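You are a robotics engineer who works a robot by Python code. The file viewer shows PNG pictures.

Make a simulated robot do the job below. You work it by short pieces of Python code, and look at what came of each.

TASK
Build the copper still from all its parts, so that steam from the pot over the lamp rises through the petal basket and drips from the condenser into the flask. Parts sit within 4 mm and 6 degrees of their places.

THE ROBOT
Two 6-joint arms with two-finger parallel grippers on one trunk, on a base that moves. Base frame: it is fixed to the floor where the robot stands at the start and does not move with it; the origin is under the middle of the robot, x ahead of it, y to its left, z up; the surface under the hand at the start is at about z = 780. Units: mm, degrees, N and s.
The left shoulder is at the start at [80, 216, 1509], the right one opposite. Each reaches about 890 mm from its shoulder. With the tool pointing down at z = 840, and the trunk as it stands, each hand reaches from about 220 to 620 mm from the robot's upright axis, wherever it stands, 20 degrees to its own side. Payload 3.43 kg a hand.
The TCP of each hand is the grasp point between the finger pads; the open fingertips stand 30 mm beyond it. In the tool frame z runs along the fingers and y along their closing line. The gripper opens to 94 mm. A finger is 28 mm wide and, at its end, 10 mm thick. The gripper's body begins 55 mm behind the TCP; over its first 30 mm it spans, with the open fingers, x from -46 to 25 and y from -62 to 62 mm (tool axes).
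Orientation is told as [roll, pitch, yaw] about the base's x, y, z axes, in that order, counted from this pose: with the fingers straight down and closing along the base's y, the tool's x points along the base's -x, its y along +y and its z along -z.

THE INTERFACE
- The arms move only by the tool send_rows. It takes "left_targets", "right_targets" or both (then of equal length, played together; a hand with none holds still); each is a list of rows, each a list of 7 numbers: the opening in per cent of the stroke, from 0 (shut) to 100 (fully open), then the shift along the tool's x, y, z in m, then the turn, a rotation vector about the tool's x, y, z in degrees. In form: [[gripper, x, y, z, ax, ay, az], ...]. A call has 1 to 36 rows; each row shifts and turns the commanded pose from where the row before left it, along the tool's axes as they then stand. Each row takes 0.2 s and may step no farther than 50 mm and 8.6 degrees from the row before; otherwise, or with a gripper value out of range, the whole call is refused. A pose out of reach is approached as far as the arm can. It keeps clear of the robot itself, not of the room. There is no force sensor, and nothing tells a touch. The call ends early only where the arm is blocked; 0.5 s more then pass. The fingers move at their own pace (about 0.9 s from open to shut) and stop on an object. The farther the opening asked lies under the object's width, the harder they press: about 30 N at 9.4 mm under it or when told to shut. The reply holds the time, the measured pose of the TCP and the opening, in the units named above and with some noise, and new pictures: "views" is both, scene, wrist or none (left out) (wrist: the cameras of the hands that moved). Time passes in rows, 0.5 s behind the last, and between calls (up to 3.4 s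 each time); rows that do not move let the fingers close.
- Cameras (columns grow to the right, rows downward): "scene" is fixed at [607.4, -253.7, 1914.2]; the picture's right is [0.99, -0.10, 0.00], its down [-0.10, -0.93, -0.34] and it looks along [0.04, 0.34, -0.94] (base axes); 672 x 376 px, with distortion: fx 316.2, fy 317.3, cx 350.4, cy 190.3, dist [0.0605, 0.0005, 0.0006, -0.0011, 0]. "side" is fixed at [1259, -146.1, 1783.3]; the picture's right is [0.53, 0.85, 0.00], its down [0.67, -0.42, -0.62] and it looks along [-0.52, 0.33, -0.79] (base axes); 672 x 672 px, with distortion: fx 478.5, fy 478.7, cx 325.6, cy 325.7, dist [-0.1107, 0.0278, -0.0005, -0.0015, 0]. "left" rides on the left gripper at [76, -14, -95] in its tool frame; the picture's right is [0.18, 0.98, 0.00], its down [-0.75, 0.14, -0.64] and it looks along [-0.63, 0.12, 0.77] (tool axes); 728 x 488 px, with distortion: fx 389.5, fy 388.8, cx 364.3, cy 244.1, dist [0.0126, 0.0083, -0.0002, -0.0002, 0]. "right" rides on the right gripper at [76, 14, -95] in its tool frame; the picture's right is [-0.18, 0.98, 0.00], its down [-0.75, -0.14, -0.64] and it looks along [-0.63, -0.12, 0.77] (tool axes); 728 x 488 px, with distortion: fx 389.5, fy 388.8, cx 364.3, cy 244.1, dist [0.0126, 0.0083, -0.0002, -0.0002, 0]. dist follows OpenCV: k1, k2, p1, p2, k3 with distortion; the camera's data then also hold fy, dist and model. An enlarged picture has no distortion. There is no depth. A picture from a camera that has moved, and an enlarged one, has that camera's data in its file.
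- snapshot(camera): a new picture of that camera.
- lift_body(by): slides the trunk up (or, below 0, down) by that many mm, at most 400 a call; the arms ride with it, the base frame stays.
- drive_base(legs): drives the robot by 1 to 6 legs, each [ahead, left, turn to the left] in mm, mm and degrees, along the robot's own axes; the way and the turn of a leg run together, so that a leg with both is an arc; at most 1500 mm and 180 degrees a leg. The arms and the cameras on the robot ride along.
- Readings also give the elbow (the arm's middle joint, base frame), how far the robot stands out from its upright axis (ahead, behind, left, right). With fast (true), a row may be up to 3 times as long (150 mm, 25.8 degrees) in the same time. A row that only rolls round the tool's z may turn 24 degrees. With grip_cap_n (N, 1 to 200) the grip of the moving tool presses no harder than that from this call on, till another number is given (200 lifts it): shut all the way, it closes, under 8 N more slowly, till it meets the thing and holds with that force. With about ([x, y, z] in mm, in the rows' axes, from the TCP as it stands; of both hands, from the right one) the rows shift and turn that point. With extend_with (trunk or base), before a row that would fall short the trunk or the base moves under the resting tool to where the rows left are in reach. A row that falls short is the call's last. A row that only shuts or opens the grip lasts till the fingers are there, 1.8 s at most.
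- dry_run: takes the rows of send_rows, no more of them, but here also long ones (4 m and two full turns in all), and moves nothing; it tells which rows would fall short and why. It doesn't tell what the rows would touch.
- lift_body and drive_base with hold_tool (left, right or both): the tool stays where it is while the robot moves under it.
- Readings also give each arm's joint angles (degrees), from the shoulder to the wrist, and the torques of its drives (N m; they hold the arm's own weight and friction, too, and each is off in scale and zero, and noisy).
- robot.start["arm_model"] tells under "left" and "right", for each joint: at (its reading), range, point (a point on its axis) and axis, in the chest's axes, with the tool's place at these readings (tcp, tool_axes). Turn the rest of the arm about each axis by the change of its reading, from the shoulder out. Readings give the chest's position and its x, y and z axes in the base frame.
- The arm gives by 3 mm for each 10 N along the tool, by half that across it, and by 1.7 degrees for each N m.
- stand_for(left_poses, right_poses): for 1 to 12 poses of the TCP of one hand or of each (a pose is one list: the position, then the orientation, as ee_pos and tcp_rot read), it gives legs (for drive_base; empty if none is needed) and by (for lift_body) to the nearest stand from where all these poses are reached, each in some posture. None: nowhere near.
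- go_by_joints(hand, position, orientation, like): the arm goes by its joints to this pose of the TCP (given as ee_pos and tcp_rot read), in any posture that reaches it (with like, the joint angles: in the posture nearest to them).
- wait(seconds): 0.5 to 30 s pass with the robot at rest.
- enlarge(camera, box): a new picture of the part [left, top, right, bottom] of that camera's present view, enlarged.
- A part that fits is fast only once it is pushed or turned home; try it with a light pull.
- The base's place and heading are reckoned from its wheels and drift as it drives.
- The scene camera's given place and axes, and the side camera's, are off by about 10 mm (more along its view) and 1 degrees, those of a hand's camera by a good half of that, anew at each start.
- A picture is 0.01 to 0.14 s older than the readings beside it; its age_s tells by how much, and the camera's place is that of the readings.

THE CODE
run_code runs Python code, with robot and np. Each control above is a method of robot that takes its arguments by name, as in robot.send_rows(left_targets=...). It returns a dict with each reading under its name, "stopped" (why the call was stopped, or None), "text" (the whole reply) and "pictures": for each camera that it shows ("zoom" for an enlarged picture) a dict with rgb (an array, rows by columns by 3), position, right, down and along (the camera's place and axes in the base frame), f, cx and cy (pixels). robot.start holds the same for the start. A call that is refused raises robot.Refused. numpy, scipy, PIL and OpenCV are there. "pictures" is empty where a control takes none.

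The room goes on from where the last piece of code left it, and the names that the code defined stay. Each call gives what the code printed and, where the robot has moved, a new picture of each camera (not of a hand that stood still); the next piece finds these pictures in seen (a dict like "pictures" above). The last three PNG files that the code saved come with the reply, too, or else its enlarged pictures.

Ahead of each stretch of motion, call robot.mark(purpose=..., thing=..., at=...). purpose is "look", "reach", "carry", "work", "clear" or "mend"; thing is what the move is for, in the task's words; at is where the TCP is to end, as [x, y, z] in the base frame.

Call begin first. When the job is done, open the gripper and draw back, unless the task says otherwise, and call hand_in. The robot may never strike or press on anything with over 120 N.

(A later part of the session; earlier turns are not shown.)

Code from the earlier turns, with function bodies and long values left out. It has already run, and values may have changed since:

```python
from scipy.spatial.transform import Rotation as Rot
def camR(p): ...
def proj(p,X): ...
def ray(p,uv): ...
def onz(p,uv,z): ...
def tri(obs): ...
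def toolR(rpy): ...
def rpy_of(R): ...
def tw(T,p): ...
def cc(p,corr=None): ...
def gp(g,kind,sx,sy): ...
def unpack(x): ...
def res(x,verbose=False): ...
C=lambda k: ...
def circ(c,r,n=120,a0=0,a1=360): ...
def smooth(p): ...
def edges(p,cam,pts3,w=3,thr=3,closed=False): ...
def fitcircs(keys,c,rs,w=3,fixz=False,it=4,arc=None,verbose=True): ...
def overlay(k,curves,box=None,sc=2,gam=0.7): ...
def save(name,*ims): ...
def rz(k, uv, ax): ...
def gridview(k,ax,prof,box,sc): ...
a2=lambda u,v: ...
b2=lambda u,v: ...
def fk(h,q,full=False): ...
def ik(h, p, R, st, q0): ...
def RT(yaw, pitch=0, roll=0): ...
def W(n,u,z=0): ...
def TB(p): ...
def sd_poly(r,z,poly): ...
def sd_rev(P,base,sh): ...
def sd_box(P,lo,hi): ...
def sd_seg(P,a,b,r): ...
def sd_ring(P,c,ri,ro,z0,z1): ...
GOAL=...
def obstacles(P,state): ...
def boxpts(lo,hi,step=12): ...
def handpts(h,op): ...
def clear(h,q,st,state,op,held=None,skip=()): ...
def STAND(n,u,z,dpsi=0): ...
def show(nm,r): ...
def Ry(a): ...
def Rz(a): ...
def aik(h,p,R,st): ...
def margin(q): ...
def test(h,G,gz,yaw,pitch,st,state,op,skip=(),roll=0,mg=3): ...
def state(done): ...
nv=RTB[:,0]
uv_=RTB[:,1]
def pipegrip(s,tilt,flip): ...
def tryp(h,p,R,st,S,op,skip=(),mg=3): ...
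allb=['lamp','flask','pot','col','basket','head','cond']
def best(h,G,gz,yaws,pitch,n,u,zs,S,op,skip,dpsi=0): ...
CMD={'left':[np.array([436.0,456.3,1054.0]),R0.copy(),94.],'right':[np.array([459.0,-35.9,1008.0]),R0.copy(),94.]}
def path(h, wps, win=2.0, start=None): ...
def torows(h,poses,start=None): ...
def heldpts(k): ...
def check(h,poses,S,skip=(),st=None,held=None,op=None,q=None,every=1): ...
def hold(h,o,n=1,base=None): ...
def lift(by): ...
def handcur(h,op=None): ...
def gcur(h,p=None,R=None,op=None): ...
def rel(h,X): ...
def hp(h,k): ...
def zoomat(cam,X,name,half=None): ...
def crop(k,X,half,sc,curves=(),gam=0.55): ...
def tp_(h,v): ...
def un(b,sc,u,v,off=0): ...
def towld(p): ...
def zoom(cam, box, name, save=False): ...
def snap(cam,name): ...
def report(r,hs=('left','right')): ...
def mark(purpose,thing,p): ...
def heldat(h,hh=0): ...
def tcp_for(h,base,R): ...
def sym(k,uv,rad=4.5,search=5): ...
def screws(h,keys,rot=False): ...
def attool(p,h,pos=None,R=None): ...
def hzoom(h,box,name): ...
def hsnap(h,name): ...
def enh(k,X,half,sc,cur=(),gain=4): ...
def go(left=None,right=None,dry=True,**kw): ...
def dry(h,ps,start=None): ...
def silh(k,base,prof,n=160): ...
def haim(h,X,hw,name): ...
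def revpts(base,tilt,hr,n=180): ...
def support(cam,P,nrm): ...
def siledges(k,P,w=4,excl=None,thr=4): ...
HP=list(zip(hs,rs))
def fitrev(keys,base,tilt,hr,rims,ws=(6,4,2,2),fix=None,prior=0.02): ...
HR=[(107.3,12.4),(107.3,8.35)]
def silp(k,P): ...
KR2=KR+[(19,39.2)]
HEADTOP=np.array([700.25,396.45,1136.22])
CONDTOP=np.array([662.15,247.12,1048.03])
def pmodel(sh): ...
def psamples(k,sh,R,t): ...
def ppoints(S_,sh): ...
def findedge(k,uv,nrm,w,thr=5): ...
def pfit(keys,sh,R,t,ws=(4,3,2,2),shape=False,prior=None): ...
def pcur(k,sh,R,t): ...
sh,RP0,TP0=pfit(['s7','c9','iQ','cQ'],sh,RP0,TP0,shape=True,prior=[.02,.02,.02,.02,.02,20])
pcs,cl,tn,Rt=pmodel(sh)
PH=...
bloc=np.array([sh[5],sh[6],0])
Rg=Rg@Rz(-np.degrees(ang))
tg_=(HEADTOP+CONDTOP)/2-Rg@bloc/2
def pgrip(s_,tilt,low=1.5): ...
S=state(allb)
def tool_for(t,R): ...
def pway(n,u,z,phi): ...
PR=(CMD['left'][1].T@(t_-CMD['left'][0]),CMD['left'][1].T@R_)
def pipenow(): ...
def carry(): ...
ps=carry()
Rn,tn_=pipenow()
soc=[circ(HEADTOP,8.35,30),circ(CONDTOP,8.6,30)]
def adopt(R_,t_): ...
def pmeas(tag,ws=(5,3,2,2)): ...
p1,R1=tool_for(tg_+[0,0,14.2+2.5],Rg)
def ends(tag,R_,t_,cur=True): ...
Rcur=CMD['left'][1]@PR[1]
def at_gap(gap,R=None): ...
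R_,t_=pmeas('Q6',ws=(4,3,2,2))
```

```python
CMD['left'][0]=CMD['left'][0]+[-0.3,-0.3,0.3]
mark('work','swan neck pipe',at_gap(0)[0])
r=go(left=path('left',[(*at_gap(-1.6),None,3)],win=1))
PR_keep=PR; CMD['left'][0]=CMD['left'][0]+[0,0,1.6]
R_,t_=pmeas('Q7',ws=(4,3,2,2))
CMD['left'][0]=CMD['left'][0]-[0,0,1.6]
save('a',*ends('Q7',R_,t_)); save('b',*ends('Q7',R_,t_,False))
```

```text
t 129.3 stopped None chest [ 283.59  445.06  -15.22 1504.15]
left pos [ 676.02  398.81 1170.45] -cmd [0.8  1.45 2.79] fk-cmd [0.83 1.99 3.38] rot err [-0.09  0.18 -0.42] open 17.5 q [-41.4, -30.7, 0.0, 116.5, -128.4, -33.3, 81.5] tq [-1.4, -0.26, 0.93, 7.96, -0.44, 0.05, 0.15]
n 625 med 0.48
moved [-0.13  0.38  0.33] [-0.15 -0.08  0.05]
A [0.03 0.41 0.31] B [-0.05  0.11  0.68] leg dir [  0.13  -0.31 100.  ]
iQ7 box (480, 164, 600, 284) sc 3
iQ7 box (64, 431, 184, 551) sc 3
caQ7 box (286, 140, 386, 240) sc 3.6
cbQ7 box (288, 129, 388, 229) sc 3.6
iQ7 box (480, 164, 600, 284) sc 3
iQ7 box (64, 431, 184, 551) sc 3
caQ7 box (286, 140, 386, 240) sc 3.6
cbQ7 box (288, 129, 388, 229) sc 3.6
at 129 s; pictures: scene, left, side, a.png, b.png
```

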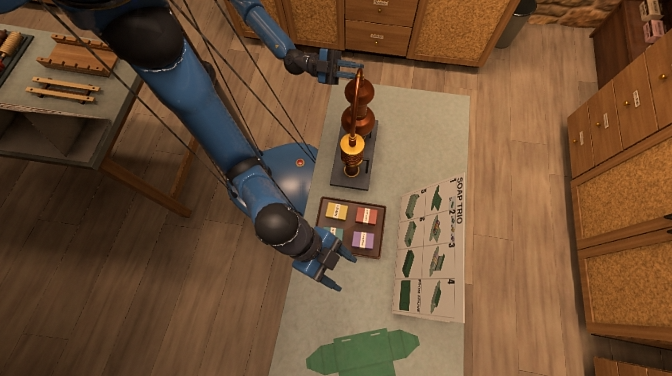

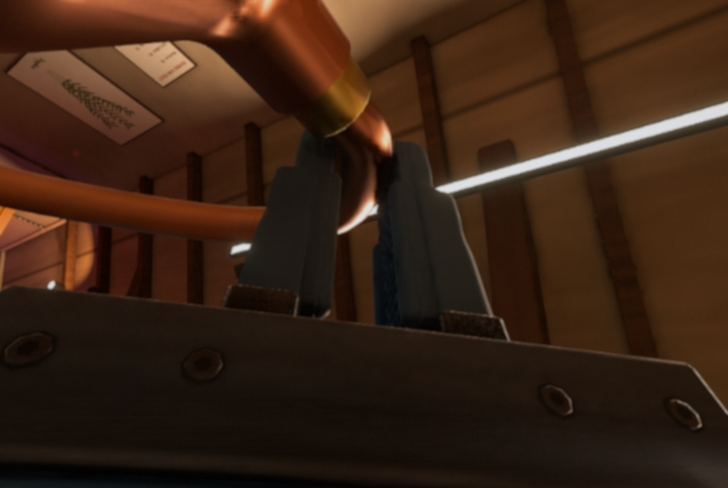

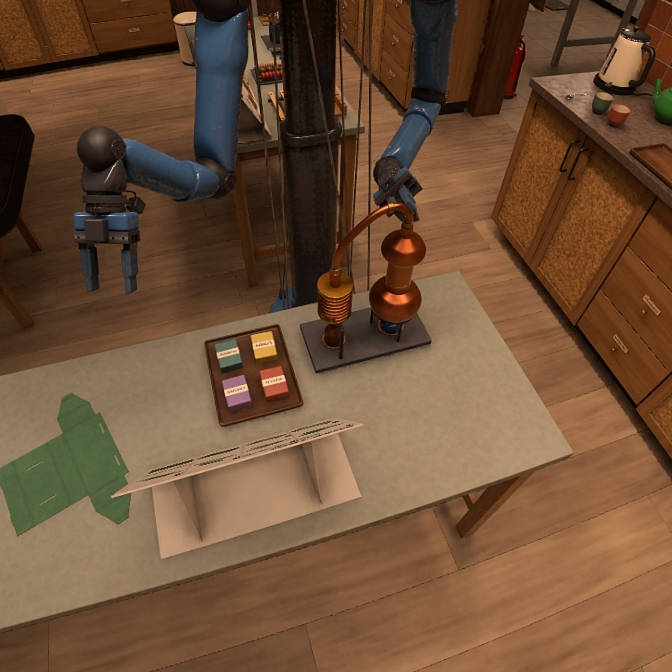

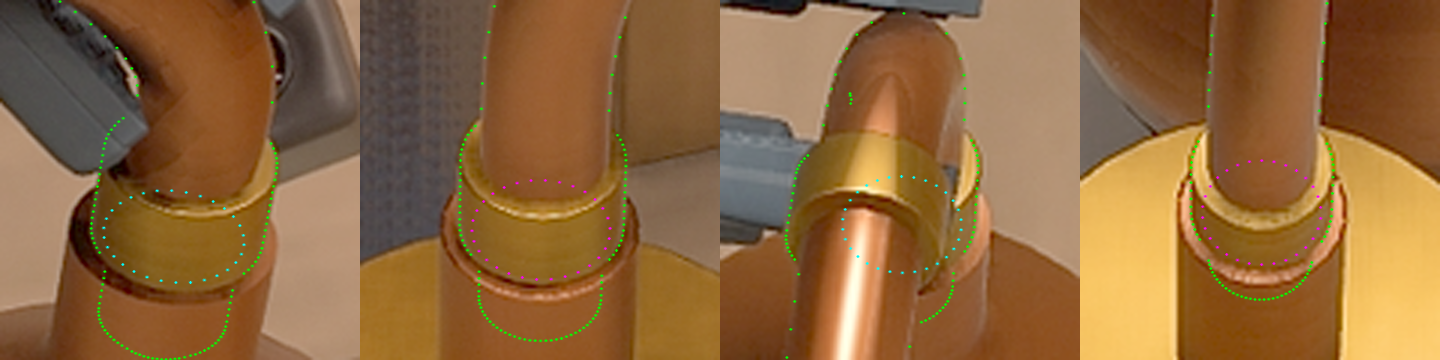

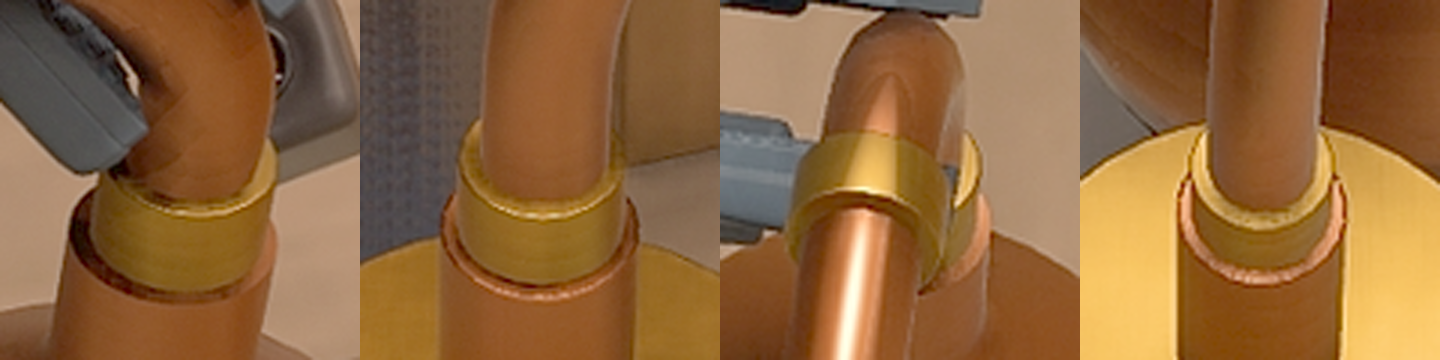

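```python
S=state(allb); S['pipe']=np.vstack([t_,(cl[::4]@R_.T+t_),t_+R_@bloc])
p0=CMD['left'][0]+[0,0,2.0]; Rl=CMD['left'][1]
o=[[p0,Rl,0],[p0,Rl,34]]
pend=p0-72*nv+25*uv_+[0,0,22]
ps=path('left',[(p0-24*nv+[0,0,2],None,34,12),(pend,Rot.from_rotvec(np.radians(10)*uv_).as_matrix()@Rl,60,22)],start=o[-1],win=1.5)
check('left',o+ps,S)
PW=PH@R_.T+t_; print(np.array([np.linalg.norm((handpts('left',max(o_,17.6))['fing']@Rr.T+p_)[:,None]-PW[None],axis=2).min() for p_,Rr,o_ in o+ps]))
dry('left',o+ps)
```

```text
0 [ 121. -283. 1170.] [-42, -30, 116, -127, -35, 80] mg31 dq1 [(-8.2, 'fing', 'pipe'), (15.3, 'fing', 'head')] 
1 [ 121. -283. 1170.] [-42, -30, 116, -127, -35, 80] mg31 dq0 [(5.1, 'fing', 'pipe'), (12.7, 'fing', 'head')] 
2 [ 117. -283. 1170.] [-43, -31, 116, -127, -35, 79] mg31 dq1 [(6.1, 'fing', 'pipe'), (14.7, 'fing', 'head')] 
3 [ 106. -283. 1171.] [-46, -32, 117, -125, -38, 77] mg30 dq3 [(8.6, 'fing', 'pipe'), (19.3, 'fing', 'head')] 
4 [  91. -279. 1175.] [-50, -35, 120, -119, -41, 72] mg27 dq5 [(16.7, 'fing', 'pipe'), (25.1, 'fing', 'head')] 
5 [  73. -270. 1182.] [-55, -38, 125, -110, -44, 65] mg22 dq9 [(33.1, 'fing', 'pipe'), (37.5, 'fing', 'head')] 
6 [  56. -261. 1189.] [-62, -42, 130, -103, -49, 58] mg17 dq8 [(51.1, 'fing', 'pipe'), (53.6, 'fing', 'head')] 
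7 [  49. -258. 1192.] [-64, -43, 131, -100, -51, 56] mg16 dq3 [(58.4, 'fing', 'pipe'), (60.4, 'fing', 'head')] 
[ 0.99  7.    8.06 11.29 19.89 34.58 52.4  59.58]
every row is in reach
at 129 s; pictures: scene, side
```

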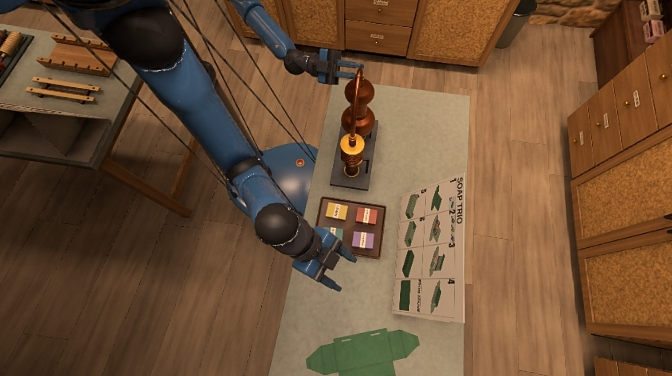

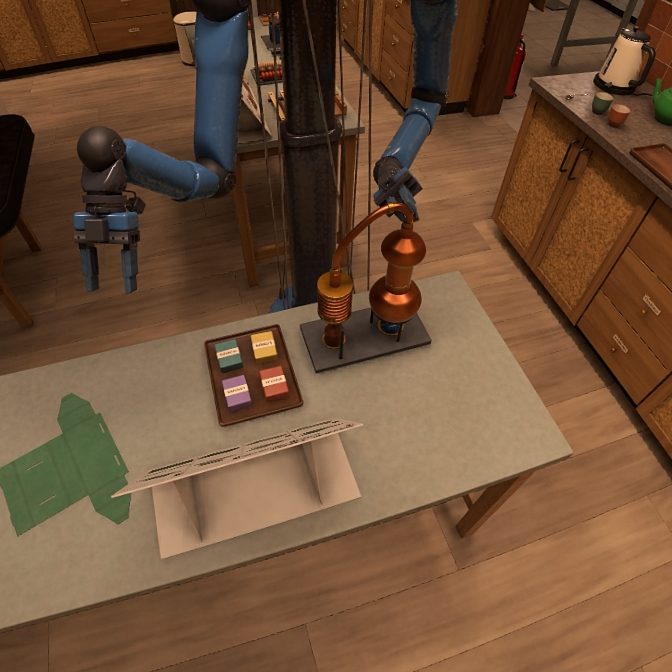

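```python
print(len(o),len(ps),pend)
mark('clear','swan neck pipe',pend)
r=go(left=o+ps)
print(r['text'] if isinstance(r,dict) else r)
```

```text
2 6 [ 611.96  439.87 1191.65]
t 131.8 stopped None chest [ 283.89  444.66  -15.22 1504.05]
left pos [ 614.71  441.4  1192.45] -cmd [2.75 1.54 0.79] fk-cmd [2.38 1.26 1.39] rot err [ 0.19 -0.03 -0.59] open 59.4 q [-62.2, -43.8, 0.0, 131.9, -100.5, -48.4, 56.7] tq [-0.28, -3.88, 0.62, 9.66, -1.36, 0.08, -0.04]
t: 131.8
left_ee_pos: [615.4, 435.2, 1192.0]
left_tcp_rot: [99.8, -47.8, -127.3]
left_opening: 59.4
left_joint angles: [-62.2, -43.8, 0.0, 131.9, -100.5, -48.4, 56.7]
left_joint torques: [-0.28, -3.88, 0.62, 9.66, -1.36, 0.08, -0.04]
left_elbow: [374.4, 846.1, 1217.1]
right_ee_pos: [581.6, -171.0, 1196.3]
right_tcp_rot: [0.3, -36.2, -35.3]
right_opening: 59.5
right_joint angles: [44.9, 12.5, 0.0, 124.0, 15.1, -102.7, -17.3]
right_joint torques: [-0.59, 11.92, -0.26, 4.73, 0.2, 0.81, 0.03]
right_elbow: [358.7, 111.6, 1157.9]
left joints allow a turn about the tool's z of: [230.0, -110.0]
trunk travel left (down, up): [-837.0, 3.0]
robot x, y, heading: [282.7, 439.9, -15.5]
stands out: [489.0, 376.0, 492.0, 558.0]
chest position: [284.6, 440.1, 1503.6]
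chest axes: [[0.9636, -0.2673, -0.0002], [0.2673, 0.9636, 0.0002], [0.0002, -0.0002, 1.0]]
at 132 s; pictures: scene, left, side
```

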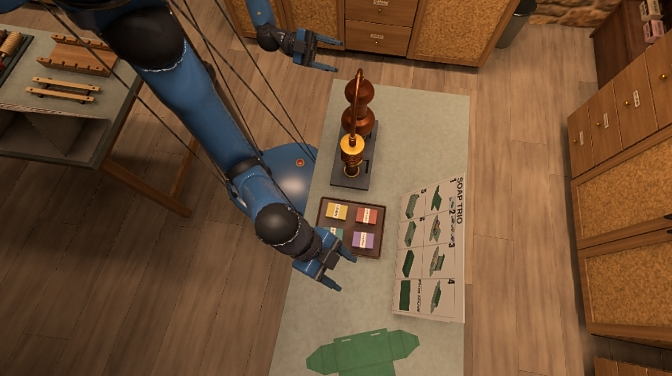

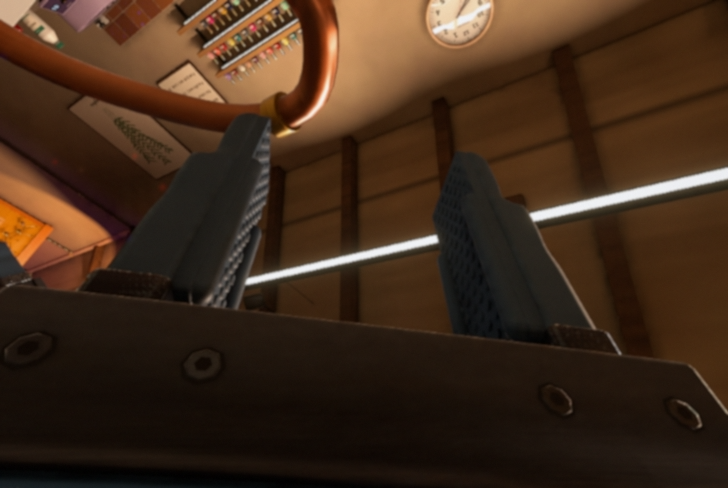

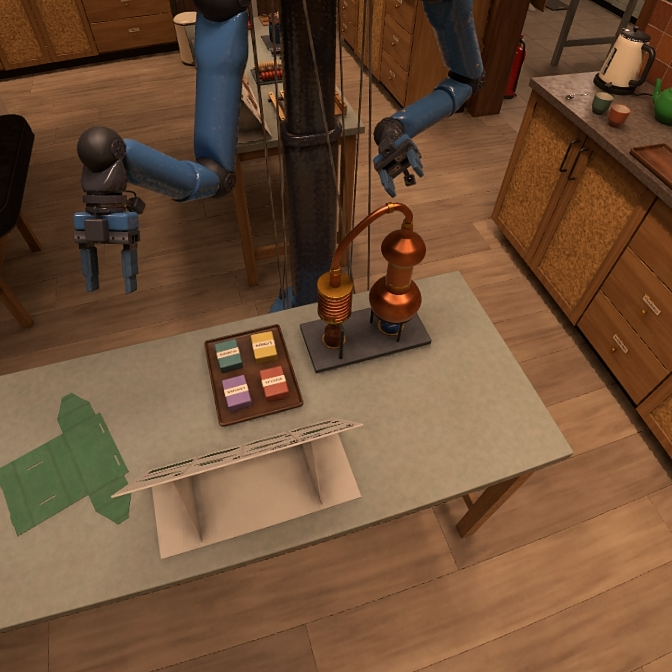

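```python
from PIL import Image
a=robot.enlarge(camera='side',box=[285,190,455,380])
Image.fromarray(a['pictures']['zoom']['rgb']).save('fin_side.png')
b=robot.enlarge(camera='scene',box=[295,60,425,200])
Image.fromarray(b['pictures']['zoom']['rgb']).save('fin_scene.png')
```

```text
at 132 s; pictures: fin_side.png, fin_scene.png
```

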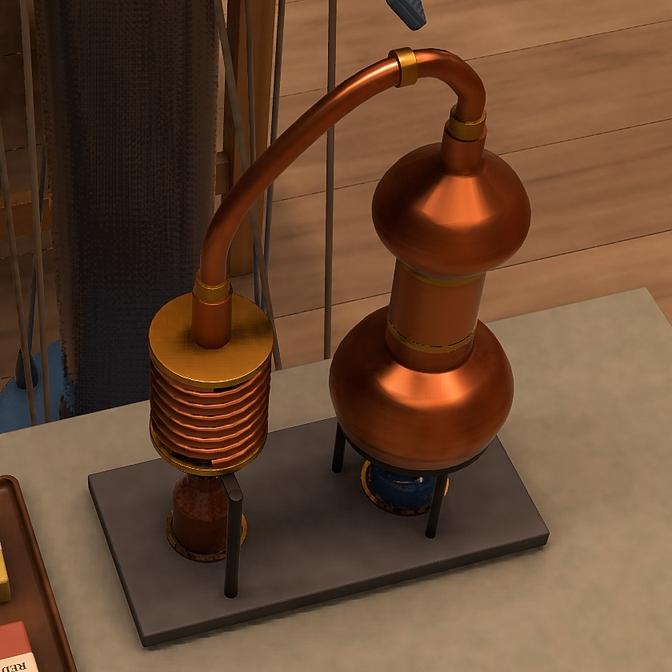

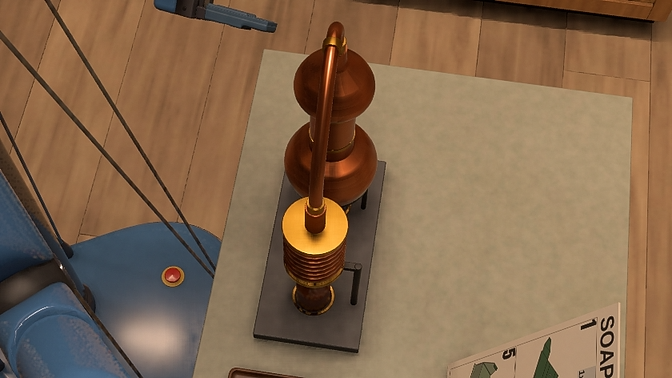

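```python
mid=(HEADTOP+CONDTOP)/2+[0,0,45]
zoomat('side',mid,'zf1',66); zoomat('scene',mid,'zf2',90)
zoomat('side',HEADTOP-[0,0,30],'zf3'); zoomat('scene',HEADTOP-[0,0,30],'zf4')
zoomat('side',CONDTOP-[0,0,50],'zf5'); zoomat('scene',CONDTOP-[0,0,50],'zf6')
_,Rf,tf=pfit(['zf1','zf2'],sh,R_,t_)
print('A end - head top',tf-HEADTOP,' B end - cond top',tf+Rf@bloc-CONDTOP,' change',tf-t_,Rot.from_matrix(Rf@R_.T).as_rotvec(degrees=True))
try:
    print(GOAL['head']); fitrev(['zf3','zf4'],GOAL['head'],[0,0],HP,HR)
    print(GOAL['cond']); fitrev(['zf5','zf6'],GOAL['cond'],[0,0],None,KR2)
except Exception as e: print('err',repr(e))
save('fin_ends',crop('zf3',HEADTOP+[0,0,5],70,4),crop('zf5',CONDTOP+[0,0,5],70,4))
save('fin_fit',overlay('zf1',pcur('zf1',sh,Rf,tf),None,1),overlay('zf2',pcur('zf2',sh,Rf,tf),None,1))
```

```text
n 411 med 0.27
A end - head top [-0.06 -0.12  0.4 ]  B end - cond top [-0.02 -0.35  0.61]  change [-0.09 -0.53  0.09] [0.09 0.11 0.11]
[ 699.85  396.81 1028.93]
base [ 699.8   396.71 1029.15] tilt [0.26 0.31] top [ 700.37  396.23 1136.45] med 0.52 558
[661.65 247.5  900.1 ]
base [660.94 247.73 900.33] tilt [0.33 0.64] top [ 662.59  246.87 1048.62] med 0.5 654
zf3 box (272, 195, 412, 335) sc 4
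zf5 box (268, 162, 408, 302) sc 4
at 132 s; pictures: fin_ends.png, fin_fit.png
```

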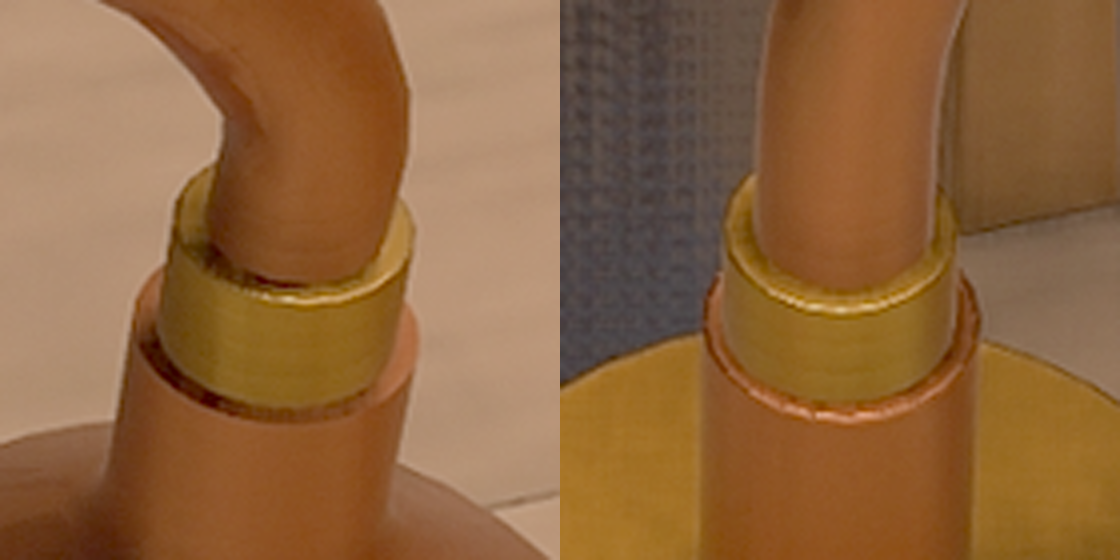

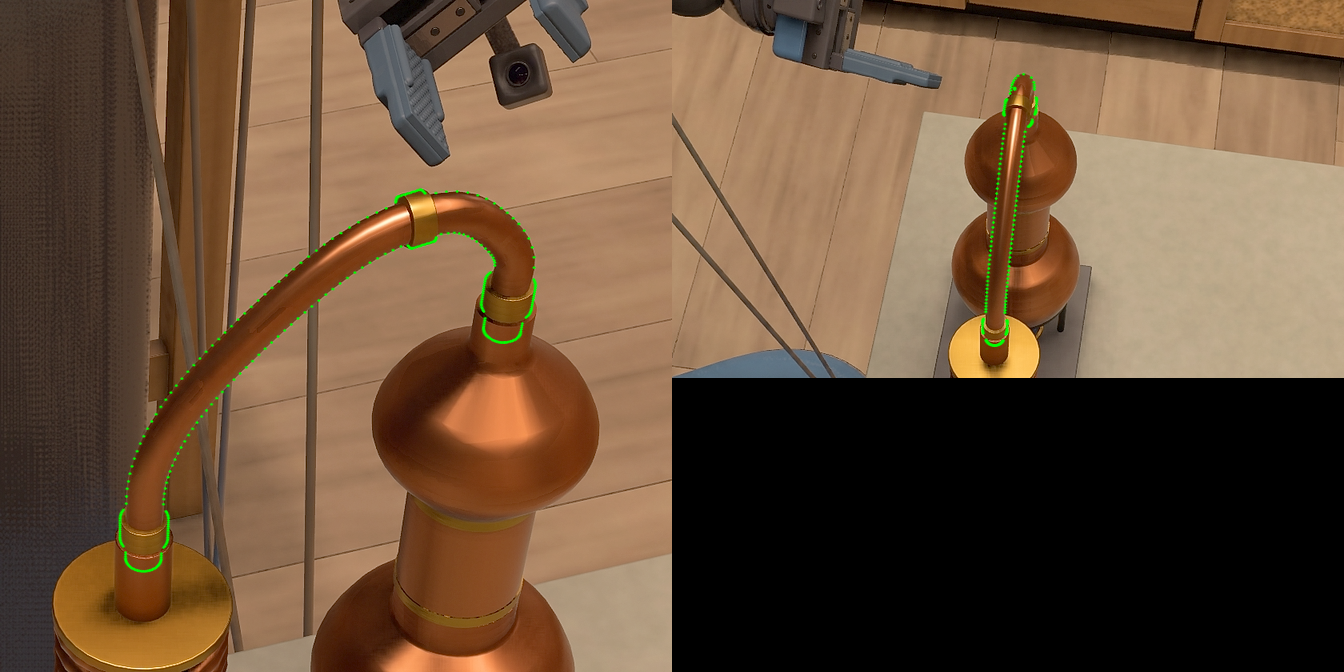

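```python
s0=robot.start['pictures']['side']['rgb']; s1=robot.snapshot(camera='side')['pictures']['side']['rgb']
save('fin_cmp',s0,s1)
zoomat('side',np.array([681,322,830.]),'zf7',62)
save('fin_base',overlay('zf7',[],None,1,0.55))
```

```text
at 132 s; pictures: fin_cmp.png, fin_base.png
```

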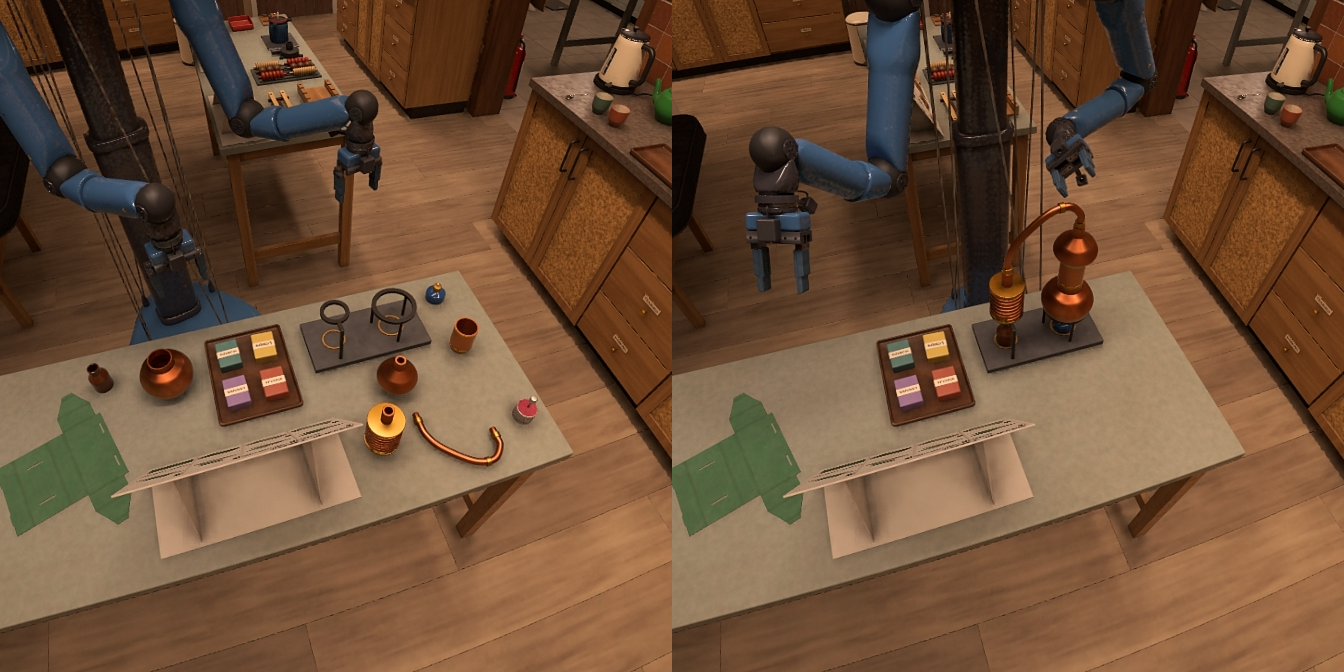

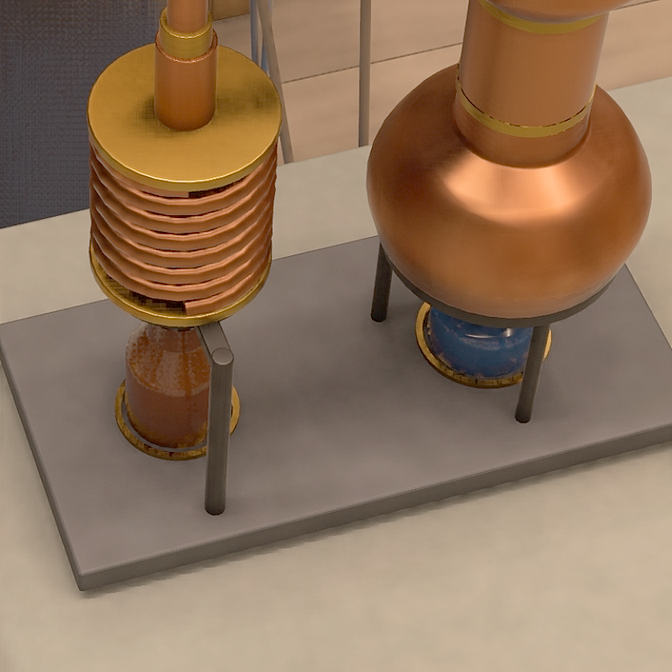

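Request:
hand_in()

```text
Handed in.
```

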